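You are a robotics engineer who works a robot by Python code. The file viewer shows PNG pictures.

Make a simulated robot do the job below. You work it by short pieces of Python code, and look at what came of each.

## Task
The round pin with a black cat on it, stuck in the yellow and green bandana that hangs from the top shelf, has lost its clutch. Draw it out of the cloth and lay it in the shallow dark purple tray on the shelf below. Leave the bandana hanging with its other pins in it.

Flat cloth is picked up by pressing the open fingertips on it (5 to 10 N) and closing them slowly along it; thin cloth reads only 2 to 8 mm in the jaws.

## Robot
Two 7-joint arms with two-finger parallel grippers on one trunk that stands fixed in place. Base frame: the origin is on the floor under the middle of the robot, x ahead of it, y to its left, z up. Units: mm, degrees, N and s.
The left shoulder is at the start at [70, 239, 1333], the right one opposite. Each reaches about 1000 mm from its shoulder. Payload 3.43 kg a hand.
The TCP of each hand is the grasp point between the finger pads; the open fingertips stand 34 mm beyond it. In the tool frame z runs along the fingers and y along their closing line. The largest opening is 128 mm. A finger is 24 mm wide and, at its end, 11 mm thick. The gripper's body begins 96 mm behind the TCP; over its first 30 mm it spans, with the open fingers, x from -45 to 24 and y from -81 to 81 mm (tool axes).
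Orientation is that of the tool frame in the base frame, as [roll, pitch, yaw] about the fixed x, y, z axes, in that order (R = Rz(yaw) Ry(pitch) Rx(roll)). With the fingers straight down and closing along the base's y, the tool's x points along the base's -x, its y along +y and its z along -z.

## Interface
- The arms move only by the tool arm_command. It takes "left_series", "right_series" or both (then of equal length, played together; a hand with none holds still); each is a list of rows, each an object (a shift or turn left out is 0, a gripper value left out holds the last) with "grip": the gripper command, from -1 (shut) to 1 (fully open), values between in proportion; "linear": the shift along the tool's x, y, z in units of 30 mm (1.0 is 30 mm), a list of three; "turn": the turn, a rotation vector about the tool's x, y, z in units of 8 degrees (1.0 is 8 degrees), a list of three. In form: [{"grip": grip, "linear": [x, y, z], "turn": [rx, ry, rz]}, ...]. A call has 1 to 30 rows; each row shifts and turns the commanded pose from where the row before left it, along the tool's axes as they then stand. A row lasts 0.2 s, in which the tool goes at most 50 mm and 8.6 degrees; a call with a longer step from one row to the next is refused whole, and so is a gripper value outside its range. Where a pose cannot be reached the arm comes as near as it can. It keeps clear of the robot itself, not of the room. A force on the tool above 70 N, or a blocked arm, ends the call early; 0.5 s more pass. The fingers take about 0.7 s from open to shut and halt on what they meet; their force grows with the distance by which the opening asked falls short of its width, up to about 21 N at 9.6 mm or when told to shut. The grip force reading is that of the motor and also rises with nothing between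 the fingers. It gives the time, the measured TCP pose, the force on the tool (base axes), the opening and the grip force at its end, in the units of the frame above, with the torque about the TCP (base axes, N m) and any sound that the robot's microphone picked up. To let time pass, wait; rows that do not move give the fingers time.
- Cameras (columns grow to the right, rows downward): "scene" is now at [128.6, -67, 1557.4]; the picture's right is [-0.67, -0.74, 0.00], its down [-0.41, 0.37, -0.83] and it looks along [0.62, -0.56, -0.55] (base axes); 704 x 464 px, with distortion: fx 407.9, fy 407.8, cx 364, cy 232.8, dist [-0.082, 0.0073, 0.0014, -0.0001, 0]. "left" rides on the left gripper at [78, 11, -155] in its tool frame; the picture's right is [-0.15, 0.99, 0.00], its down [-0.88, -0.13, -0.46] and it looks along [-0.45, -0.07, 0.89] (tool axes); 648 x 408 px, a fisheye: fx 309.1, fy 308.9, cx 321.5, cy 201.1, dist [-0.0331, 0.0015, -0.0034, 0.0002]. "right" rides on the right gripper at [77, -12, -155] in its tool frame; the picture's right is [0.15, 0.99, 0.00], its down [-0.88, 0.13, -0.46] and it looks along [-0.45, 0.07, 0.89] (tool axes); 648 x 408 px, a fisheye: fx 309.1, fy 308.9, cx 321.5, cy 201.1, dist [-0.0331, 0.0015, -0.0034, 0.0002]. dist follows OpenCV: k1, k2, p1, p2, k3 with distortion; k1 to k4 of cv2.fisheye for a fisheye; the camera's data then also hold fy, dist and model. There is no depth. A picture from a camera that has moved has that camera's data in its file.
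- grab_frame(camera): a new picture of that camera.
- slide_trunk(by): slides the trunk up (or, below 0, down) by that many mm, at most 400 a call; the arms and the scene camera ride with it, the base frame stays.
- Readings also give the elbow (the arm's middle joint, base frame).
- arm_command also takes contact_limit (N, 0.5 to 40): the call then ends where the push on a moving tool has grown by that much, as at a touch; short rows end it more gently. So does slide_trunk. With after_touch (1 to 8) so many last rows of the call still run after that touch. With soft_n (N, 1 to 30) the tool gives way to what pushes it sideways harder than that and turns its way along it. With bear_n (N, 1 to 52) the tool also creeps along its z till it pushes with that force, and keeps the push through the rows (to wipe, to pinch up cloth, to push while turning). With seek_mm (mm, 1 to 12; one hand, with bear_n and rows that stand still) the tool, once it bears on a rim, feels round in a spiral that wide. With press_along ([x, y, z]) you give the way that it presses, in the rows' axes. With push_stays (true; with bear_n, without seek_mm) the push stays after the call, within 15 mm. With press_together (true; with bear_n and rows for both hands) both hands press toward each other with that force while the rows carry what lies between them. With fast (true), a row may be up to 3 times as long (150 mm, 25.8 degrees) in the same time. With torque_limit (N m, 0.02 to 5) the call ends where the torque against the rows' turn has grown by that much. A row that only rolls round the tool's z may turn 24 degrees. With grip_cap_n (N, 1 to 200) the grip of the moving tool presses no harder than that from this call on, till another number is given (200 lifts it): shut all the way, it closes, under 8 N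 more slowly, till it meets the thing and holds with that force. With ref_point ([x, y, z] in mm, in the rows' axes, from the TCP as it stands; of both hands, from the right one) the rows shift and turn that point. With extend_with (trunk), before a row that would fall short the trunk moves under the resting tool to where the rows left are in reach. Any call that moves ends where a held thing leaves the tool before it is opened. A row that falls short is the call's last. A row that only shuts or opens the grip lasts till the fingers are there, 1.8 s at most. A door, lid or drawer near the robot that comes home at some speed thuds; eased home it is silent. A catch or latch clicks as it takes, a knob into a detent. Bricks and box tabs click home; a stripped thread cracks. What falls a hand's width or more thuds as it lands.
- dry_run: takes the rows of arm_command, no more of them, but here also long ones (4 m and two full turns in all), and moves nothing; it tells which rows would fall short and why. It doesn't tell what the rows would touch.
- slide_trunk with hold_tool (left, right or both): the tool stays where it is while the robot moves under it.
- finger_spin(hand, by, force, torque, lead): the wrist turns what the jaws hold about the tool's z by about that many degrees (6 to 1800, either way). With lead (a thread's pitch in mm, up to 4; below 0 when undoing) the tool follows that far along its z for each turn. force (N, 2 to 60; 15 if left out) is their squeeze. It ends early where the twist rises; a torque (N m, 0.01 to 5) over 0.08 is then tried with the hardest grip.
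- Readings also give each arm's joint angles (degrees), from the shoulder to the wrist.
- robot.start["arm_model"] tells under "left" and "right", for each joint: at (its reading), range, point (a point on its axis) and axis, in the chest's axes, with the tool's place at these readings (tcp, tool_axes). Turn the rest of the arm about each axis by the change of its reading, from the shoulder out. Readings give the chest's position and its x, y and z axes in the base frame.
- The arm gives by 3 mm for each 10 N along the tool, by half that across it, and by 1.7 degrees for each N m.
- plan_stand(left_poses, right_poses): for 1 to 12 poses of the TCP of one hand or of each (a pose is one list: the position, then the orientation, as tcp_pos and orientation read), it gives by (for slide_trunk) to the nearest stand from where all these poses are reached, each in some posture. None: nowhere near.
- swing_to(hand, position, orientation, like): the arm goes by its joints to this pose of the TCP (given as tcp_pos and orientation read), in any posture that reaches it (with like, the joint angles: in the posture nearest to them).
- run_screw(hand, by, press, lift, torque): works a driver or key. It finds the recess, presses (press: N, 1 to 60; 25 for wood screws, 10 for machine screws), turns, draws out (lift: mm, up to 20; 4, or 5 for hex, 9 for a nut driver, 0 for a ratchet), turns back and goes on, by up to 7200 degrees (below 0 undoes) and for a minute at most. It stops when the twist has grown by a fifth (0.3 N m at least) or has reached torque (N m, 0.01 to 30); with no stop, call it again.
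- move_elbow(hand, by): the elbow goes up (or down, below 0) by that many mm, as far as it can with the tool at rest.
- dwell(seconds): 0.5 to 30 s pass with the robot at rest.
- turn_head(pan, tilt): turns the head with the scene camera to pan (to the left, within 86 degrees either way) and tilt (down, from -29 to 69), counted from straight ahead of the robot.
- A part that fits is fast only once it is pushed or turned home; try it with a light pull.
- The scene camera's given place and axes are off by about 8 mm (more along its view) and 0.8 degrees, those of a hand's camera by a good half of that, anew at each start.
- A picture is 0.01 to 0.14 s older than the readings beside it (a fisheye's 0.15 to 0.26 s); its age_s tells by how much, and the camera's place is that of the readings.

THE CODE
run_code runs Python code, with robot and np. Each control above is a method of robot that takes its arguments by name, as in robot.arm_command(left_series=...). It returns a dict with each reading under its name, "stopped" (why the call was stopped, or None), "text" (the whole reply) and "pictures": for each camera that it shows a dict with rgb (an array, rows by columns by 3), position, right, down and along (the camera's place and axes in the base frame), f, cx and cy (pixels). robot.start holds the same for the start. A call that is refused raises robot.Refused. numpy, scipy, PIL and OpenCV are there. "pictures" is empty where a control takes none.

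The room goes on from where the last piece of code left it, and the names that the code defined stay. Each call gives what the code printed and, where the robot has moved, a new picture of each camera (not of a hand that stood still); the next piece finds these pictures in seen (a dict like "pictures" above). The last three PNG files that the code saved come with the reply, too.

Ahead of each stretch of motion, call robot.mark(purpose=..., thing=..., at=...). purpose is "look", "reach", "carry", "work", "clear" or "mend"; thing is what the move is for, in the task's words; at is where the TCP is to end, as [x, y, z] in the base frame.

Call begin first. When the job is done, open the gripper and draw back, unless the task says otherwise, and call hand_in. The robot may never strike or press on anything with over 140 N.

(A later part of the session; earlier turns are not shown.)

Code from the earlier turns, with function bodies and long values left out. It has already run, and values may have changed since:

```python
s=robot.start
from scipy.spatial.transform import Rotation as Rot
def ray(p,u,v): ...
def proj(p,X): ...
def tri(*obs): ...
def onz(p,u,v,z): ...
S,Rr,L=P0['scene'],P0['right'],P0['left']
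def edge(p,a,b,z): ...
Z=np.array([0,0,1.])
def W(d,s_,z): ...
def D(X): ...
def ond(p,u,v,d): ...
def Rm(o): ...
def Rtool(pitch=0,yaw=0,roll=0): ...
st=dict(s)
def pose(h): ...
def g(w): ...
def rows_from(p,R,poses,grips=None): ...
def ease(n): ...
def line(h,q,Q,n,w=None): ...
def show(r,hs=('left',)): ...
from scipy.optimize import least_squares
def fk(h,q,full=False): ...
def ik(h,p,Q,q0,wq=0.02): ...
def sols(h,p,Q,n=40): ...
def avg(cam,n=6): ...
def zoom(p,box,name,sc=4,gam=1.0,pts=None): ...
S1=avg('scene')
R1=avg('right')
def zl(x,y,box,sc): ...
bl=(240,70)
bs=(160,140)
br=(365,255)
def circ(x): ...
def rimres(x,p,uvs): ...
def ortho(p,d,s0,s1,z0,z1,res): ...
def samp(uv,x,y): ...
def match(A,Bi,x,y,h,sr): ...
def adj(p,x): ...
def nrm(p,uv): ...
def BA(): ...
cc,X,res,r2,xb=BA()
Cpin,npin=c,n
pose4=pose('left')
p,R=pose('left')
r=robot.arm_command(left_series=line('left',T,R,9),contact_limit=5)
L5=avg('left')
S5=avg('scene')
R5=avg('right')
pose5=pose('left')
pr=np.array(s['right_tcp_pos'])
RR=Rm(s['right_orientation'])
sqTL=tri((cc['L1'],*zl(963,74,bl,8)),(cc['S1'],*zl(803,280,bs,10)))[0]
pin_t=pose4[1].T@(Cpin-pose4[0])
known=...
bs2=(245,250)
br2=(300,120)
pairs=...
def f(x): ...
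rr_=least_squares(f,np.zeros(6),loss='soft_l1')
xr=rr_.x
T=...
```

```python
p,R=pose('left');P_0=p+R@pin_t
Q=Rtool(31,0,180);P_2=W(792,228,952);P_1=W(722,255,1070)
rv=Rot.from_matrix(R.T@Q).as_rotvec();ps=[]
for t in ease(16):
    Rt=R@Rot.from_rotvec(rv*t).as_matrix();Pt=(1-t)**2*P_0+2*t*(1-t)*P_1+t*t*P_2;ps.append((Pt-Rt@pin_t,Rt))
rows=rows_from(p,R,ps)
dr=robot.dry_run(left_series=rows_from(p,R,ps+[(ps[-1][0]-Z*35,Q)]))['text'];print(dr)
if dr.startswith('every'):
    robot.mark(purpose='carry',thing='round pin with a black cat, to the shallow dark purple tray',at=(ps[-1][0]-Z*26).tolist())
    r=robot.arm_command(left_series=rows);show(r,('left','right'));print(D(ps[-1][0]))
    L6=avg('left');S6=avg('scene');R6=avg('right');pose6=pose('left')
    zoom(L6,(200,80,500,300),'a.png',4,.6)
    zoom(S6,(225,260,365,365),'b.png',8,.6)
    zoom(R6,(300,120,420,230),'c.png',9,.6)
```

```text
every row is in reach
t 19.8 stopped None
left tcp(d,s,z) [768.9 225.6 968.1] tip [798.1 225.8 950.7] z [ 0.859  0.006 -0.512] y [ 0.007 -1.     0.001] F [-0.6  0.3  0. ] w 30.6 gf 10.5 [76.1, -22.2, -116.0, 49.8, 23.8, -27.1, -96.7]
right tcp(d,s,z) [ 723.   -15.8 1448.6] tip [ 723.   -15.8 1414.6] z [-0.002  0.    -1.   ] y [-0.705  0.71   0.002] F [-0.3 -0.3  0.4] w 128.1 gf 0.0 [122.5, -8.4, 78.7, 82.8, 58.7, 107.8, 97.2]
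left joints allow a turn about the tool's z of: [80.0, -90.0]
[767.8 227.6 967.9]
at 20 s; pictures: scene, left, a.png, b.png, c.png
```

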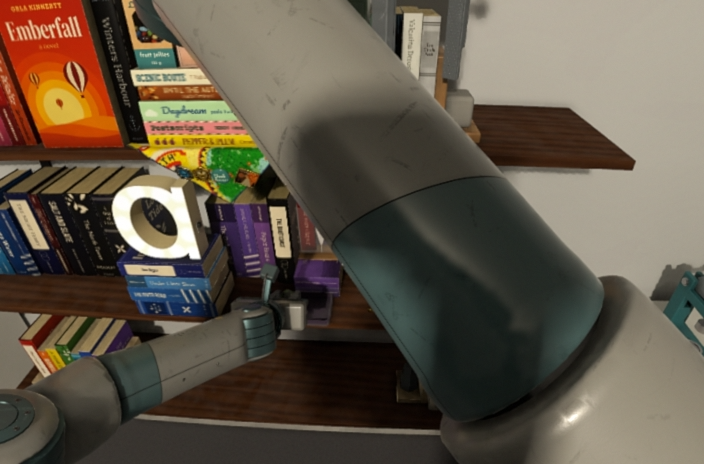

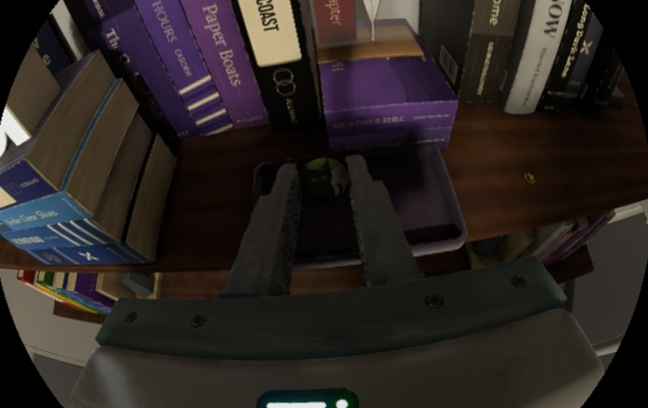

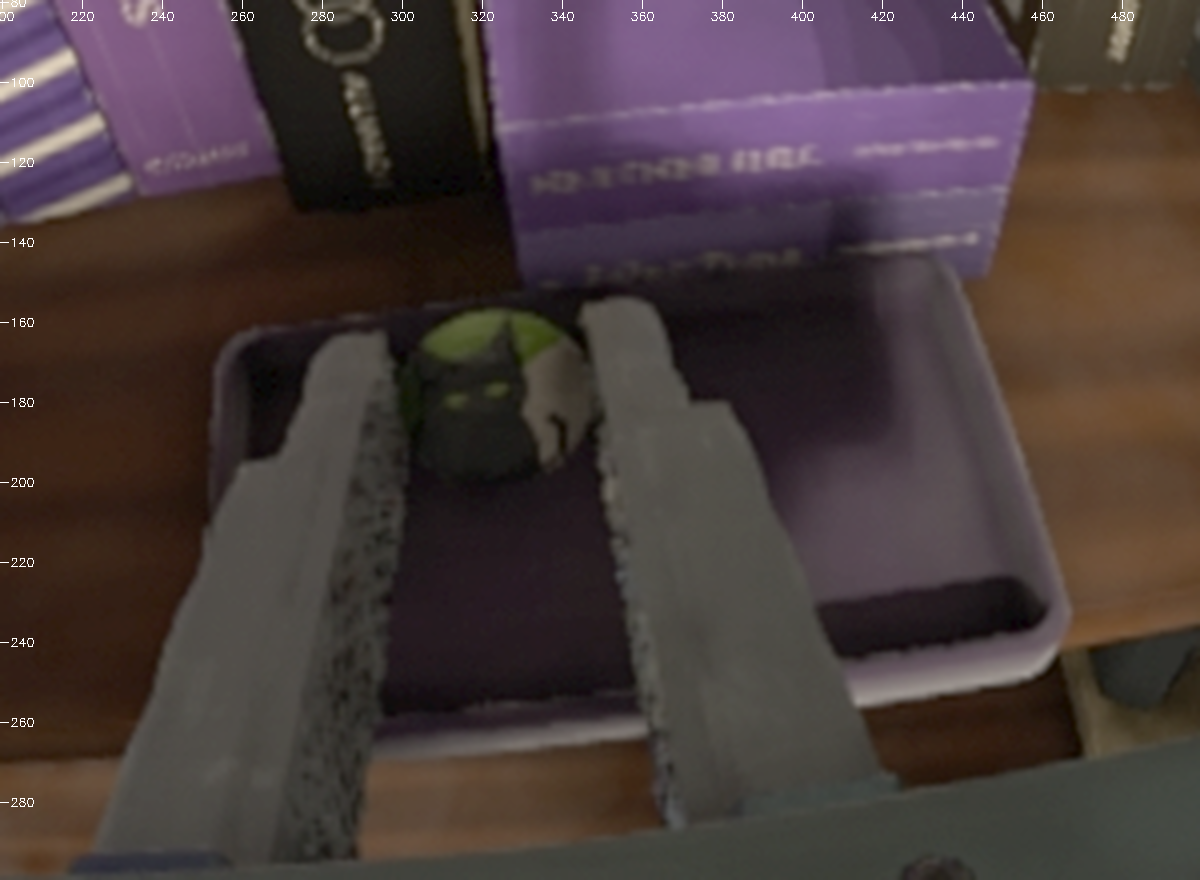

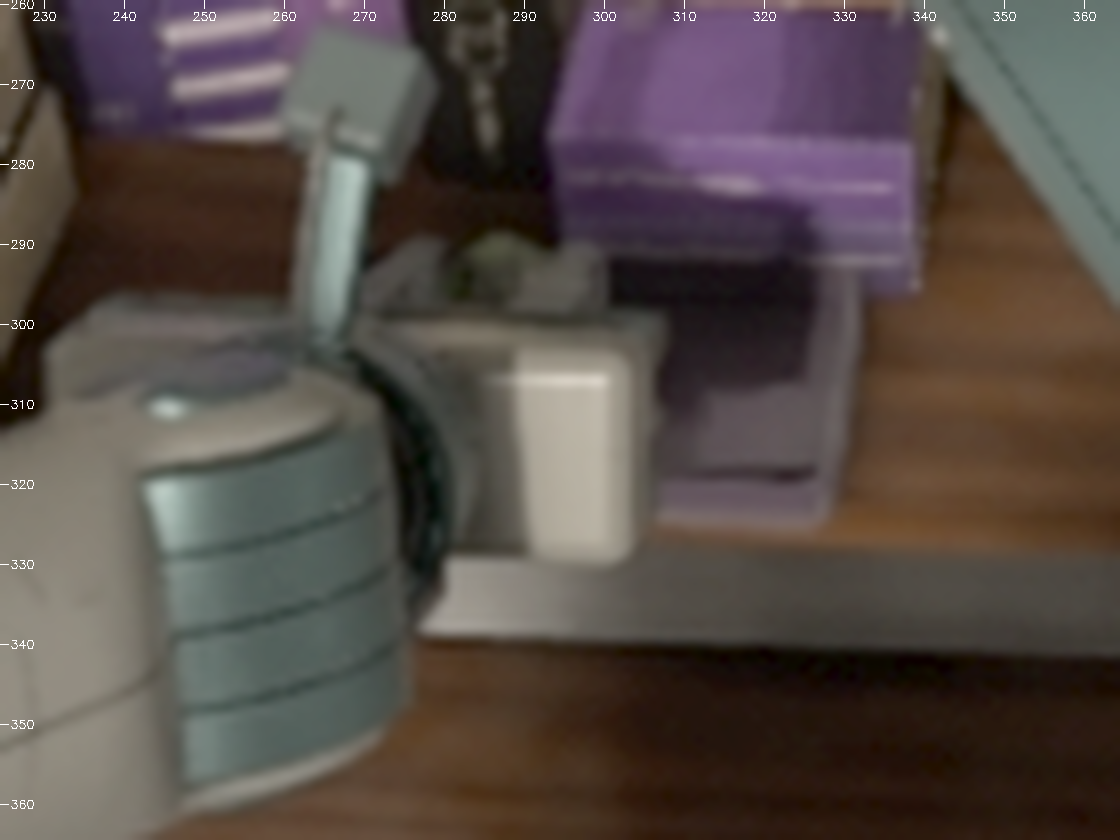

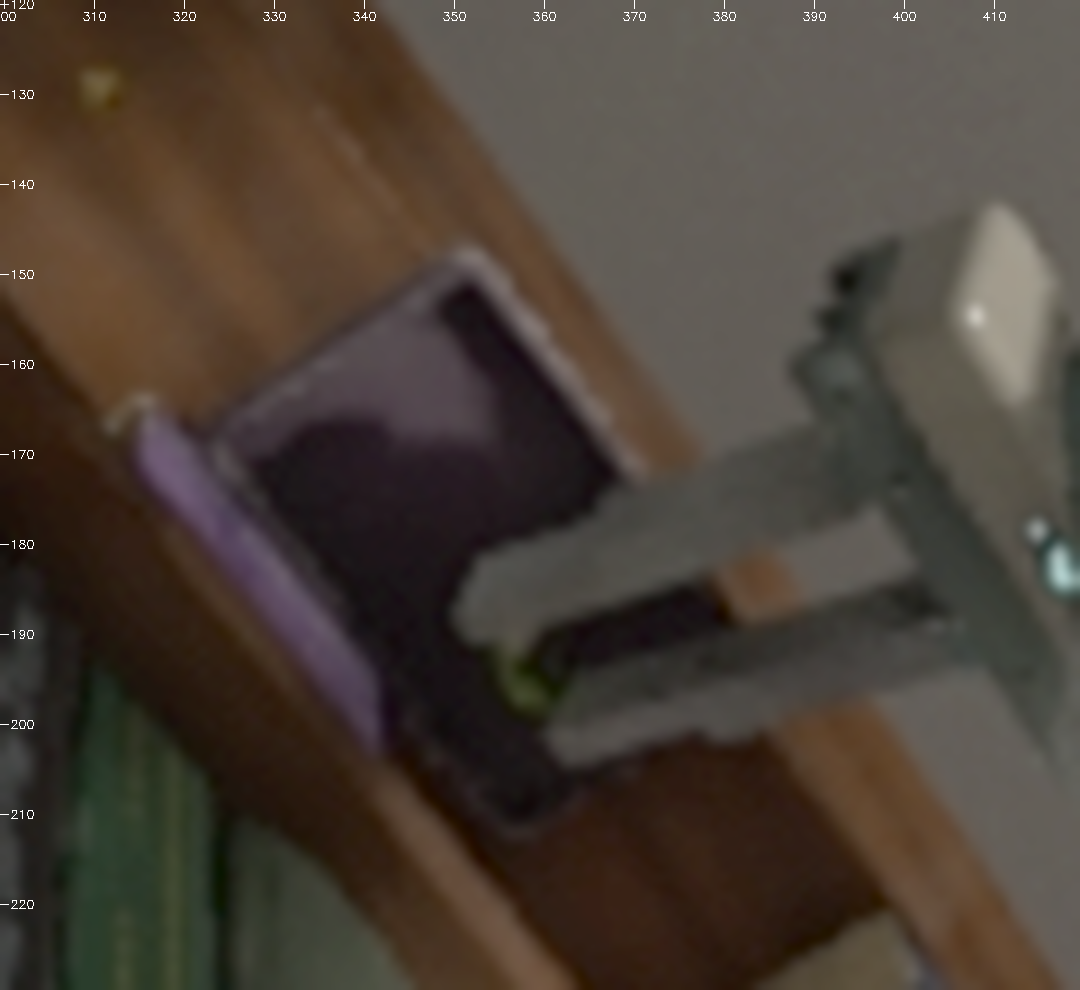

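```python
c6=adj(L6,xb[:6]);b6=(200,80)
for k,uv in dict(FR=zl(1078,622,b6,4),BL=zl(215,330,b6,4),BR=zl(948,250,b6,4),bookL=zl(498,127,b6,4),bookR=zl(1032,80,b6,4),clutch=(529.5,178)).items():
    x,e=tri((cc['S1'],*zl(*pairs[k][0],bs2,8)),(adj(R1,xr),*zl(*pairs[k][1],br2,9)),(c6,*uv),(c6,*uv));print(k,D(x),e)
print('book foot',D(tri((cc['S1'],*zl(762,372,bs2,8)),(c6,*zl(988,274,b6,4)))[0]),ond(c6,*zl(988,274,b6,4),842))
print('stack foot',D(tri((cc['S1'],218,316),(c6,155,262),(adj(R1,xr),398,220))[0]))
print('shelf edge',D(onz(c6,*zl(1150,632,b6,4),908)),D(onz(c6,*zl(100,760,b6,4),908)),'tray foot',D(onz(c6,*zl(900,700,b6,4),908)))
```

```text
FR [750.  133.3 929.9] [np.float64(0.9), np.float64(1.8), np.float64(1.2), np.float64(1.2)]
BL [839.1 283.9 926.5] [np.float64(2.5), np.float64(2.5), np.float64(0.3), np.float64(0.3)]
BR [834.2 134.9 930.1] [np.float64(1.4), np.float64(1.7), np.float64(0.8), np.float64(0.8)]
bookL [841.1 221.1 968.5] [np.float64(1.9), np.float64(0.5), np.float64(0.9), np.float64(0.9)]
bookR [841.8 120.  967.7] [np.float64(1.1), np.float64(1.6), np.float64(0.3), np.float64(0.3)]
clutch [800.1  50.  914. ] [np.float64(1.6), np.float64(2.1), np.float64(0.9), np.float64(0.9)]
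book foot [838.5 120.8 915.4] [842.  118.8 911.8]
stack foot [763.1 377.8 912.3]
shelf edge [755.6 108.8 908. ] [755.1 308.9 908. ] tray foot [750.7 161.4 908. ]
at 20 s; pictures: none, as the robot has not moved
```

```python
p,R=pose('left')
dz=np.cumsum([3,5,5,4,2.5,1.5]+[1.0]*9)
r=robot.arm_command(left_series=rows_from(p,R,[(p-Z*d_,R) for d_ in dz]),contact_limit=2);show(r)
L7=avg('left');R7=avg('right');pose7=pose('left')
zoom(L7,(200,80,500,300),'a.png',4,.6)
zoom(R7,(300,120,420,230),'c.png',9,.6)
```

```text
t 21.6 stopped stopped in row 7 (left hand): the force on the tool changed by as much as was asked; the commanded pose now lies on the row's line, as far along as the tool got
left tcp(d,s,z) [769.1 227.3 949.5] tip [798.3 227.4 932.1] z [ 0.859  0.004 -0.512] y [ 0.005 -1.     0.001] F [ 0.1 -0.  -0.1] w 30.5 gf 9.7 [72.1, -22.1, -112.6, 46.9, 21.7, -26.3, -100.9]
left joints allow a turn about the tool's z of: [70.0, -70.0]
stopped in row 7 (left hand): the force on the tool changed by as much as was asked; the commanded pose now lies on the row's line, as far along as the tool got
at 22 s; pictures: scene, left, a.png, c.png
```

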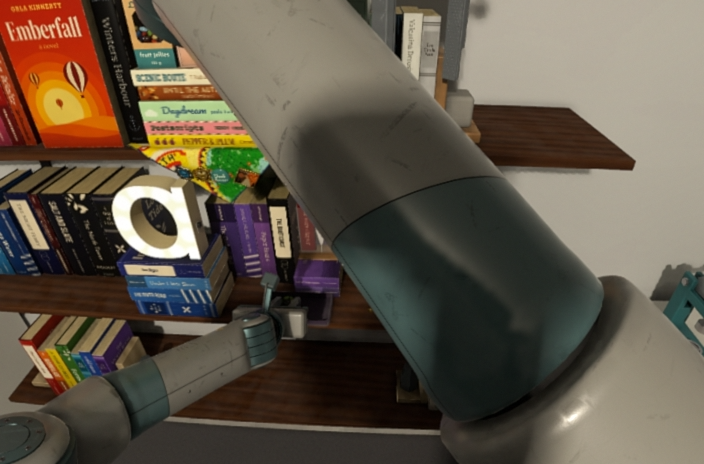

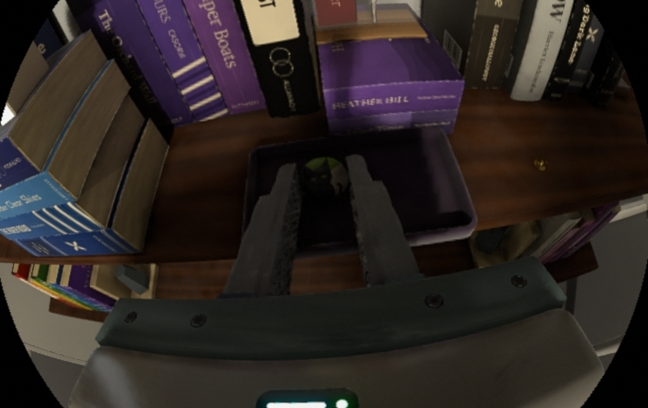

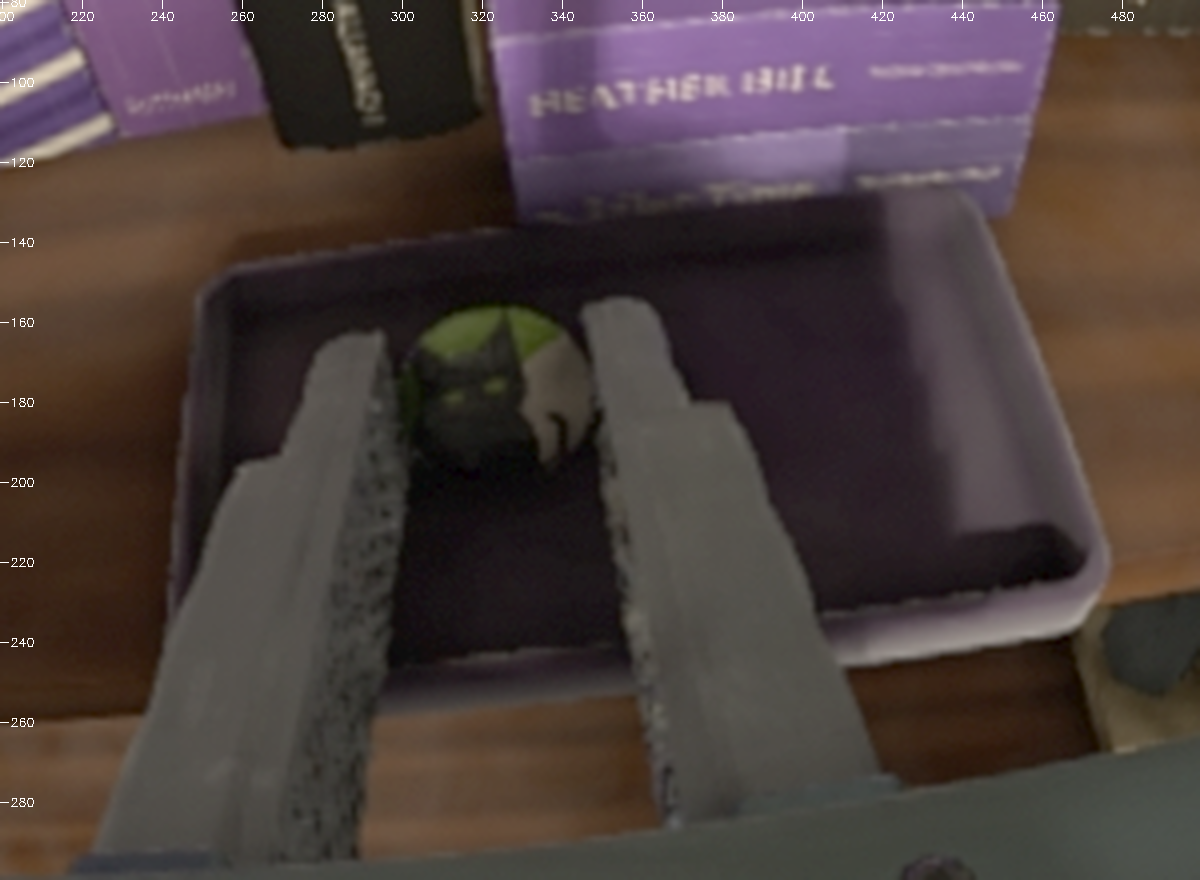

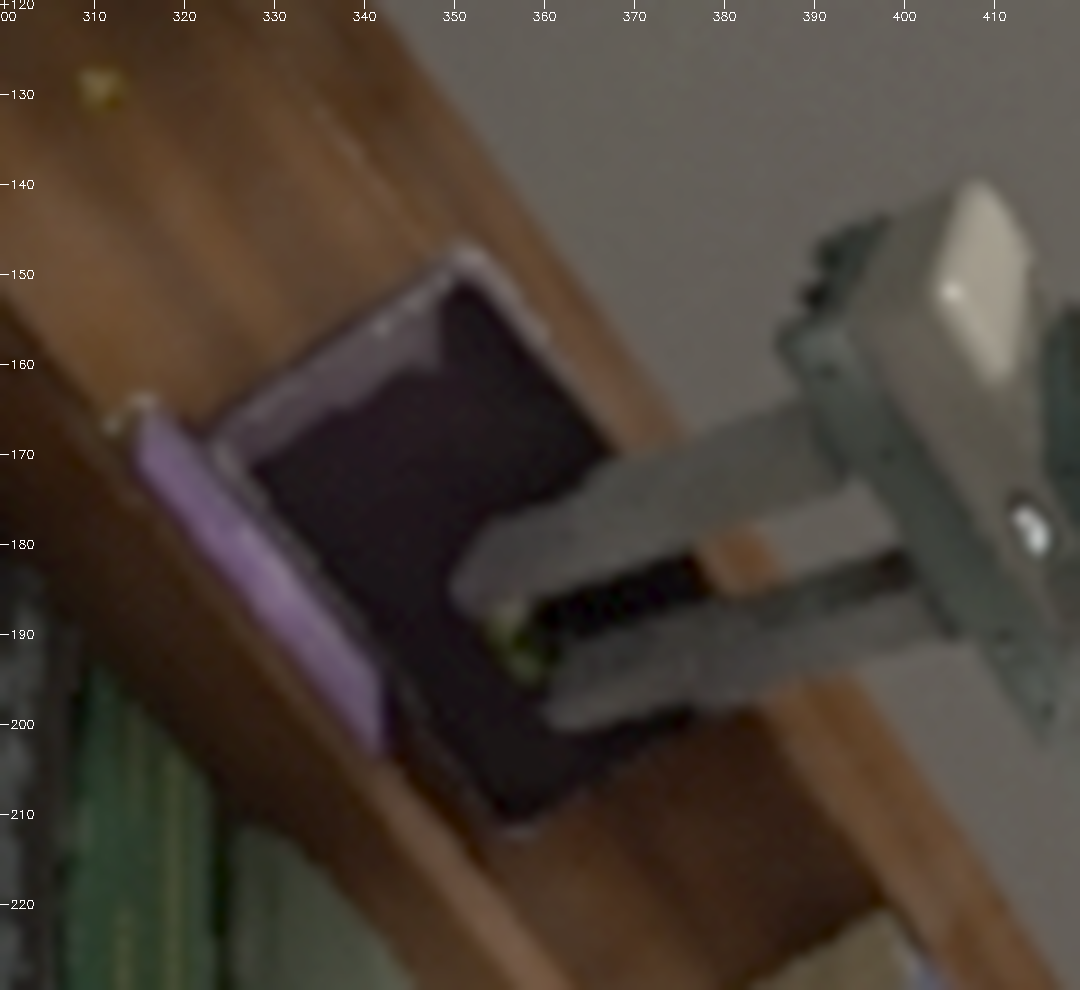

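```python
p,R=pose('left');T=p+W(-105,0,85)
robot.mark(purpose='clear',thing='round pin with a black cat',at=T.tolist())
back=line('left',T,R,9)
for row in back[4:]: row['grip']=g(90)
r=robot.arm_command(left_series=[{'grip':g(46)},{},{}]+back);show(r,('left','right'))
L8=avg('left');R8=avg('right');S8=avg('scene')
zoom(L8,(220,60,460,240),'a.png',5,.6)
zoom(S8,(110,120,380,345),'b.png',4,.75)
zoom(R8,(300,120,420,230),'c.png',8,.6)
```

```text
t 24.7 stopped None
left tcp(d,s,z) [ 665.1  226.9 1034. ] tip [ 694.3  227.1 1016.6] z [ 0.859  0.006 -0.512] y [ 0.007 -1.     0.   ] F [ 0.4 -0.4  0.6] w 89.8 gf 0.1 [81.4, -6.7, -107.7, 87.1, 18.0, -49.1, -93.9]
right tcp(d,s,z) [ 723.2  -15.8 1448.4] tip [ 723.1  -15.8 1414.4] z [-0.002  0.    -1.   ] y [-0.705  0.71   0.002] F [ 0.4 -0.1  0. ] w 128.1 gf 0.1 [122.5, -8.3, 78.7, 82.8, 58.7, 107.8, 97.2]
left joints allow a turn about the tool's z of: [90.0, -140.0]
at 25 s; pictures: scene, left, a.png, b.png, c.png
```

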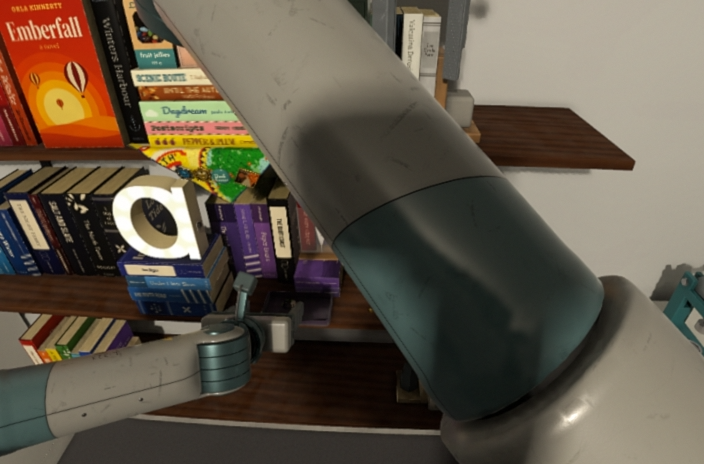

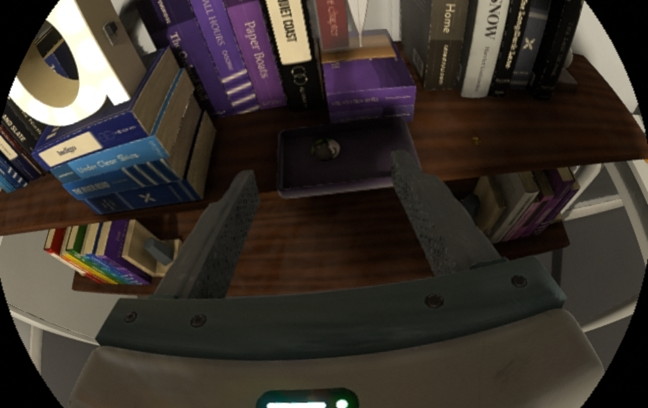

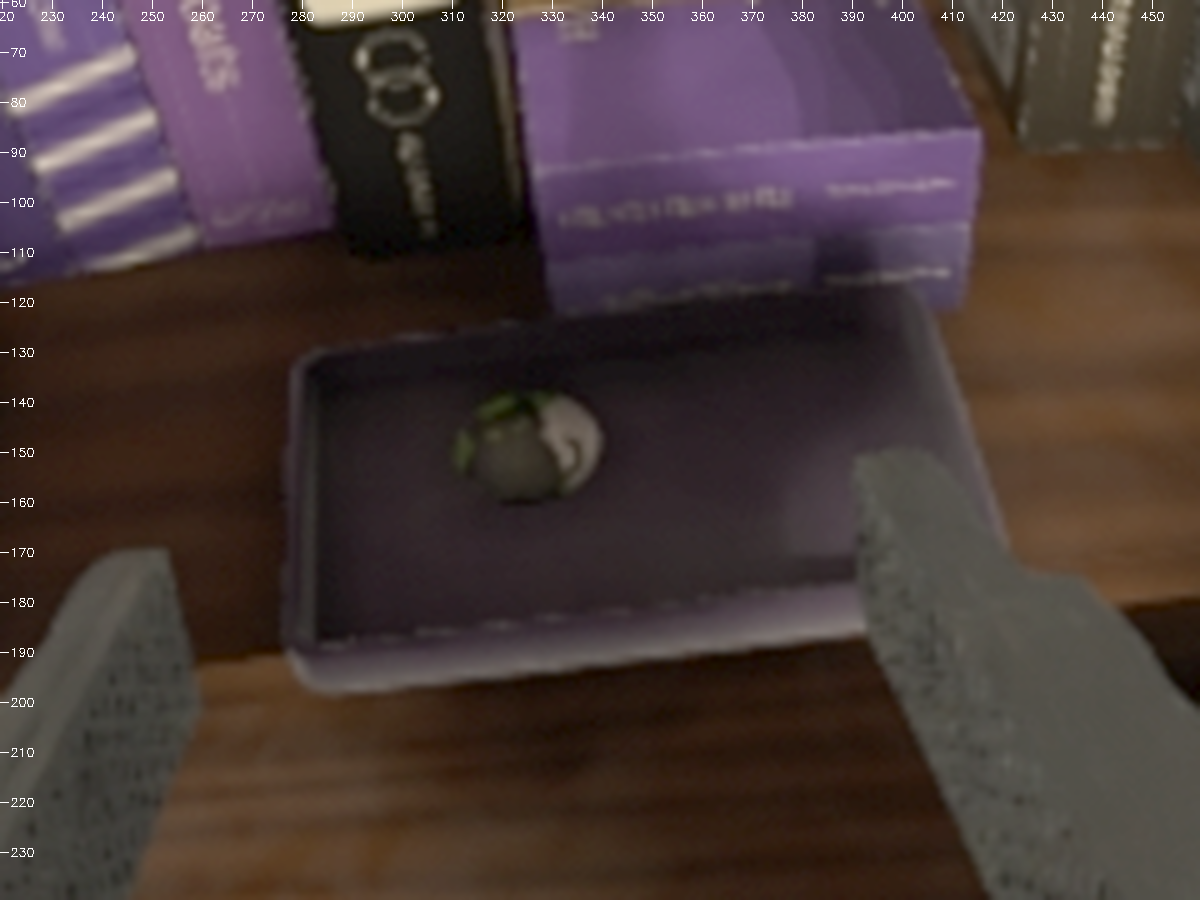

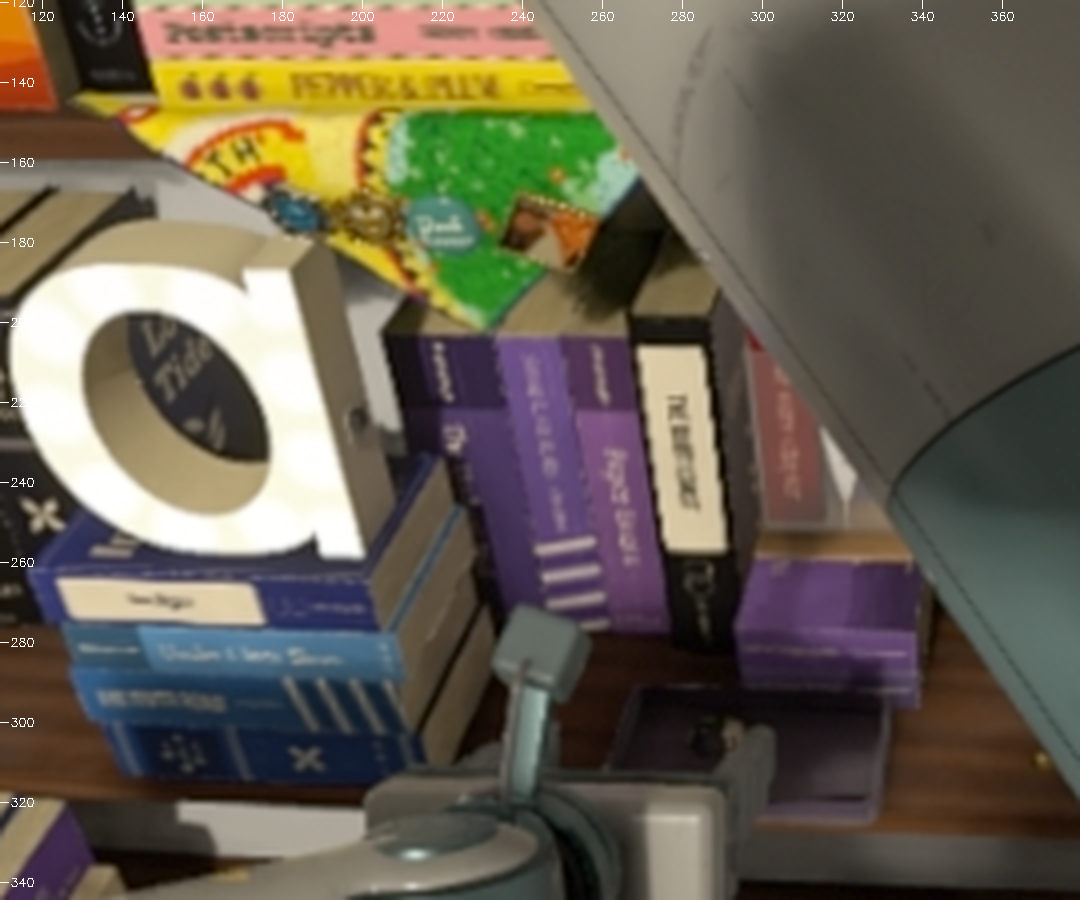

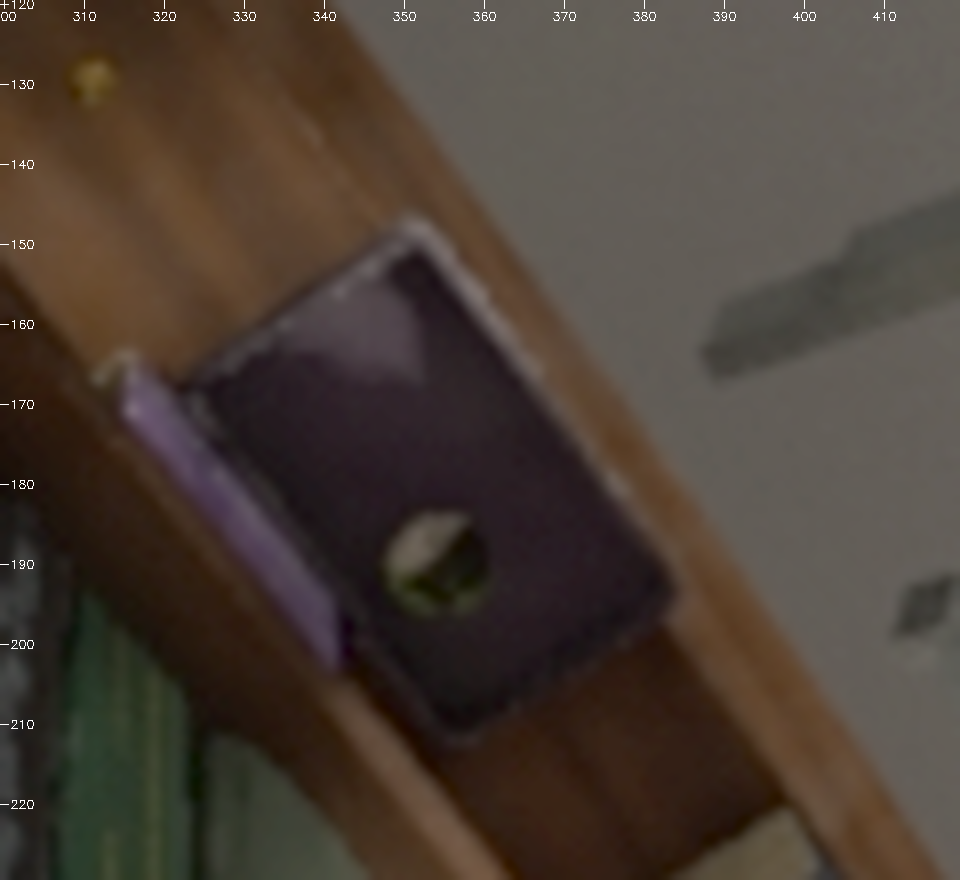

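Request:
hand_in()

```text
Handed in.
```

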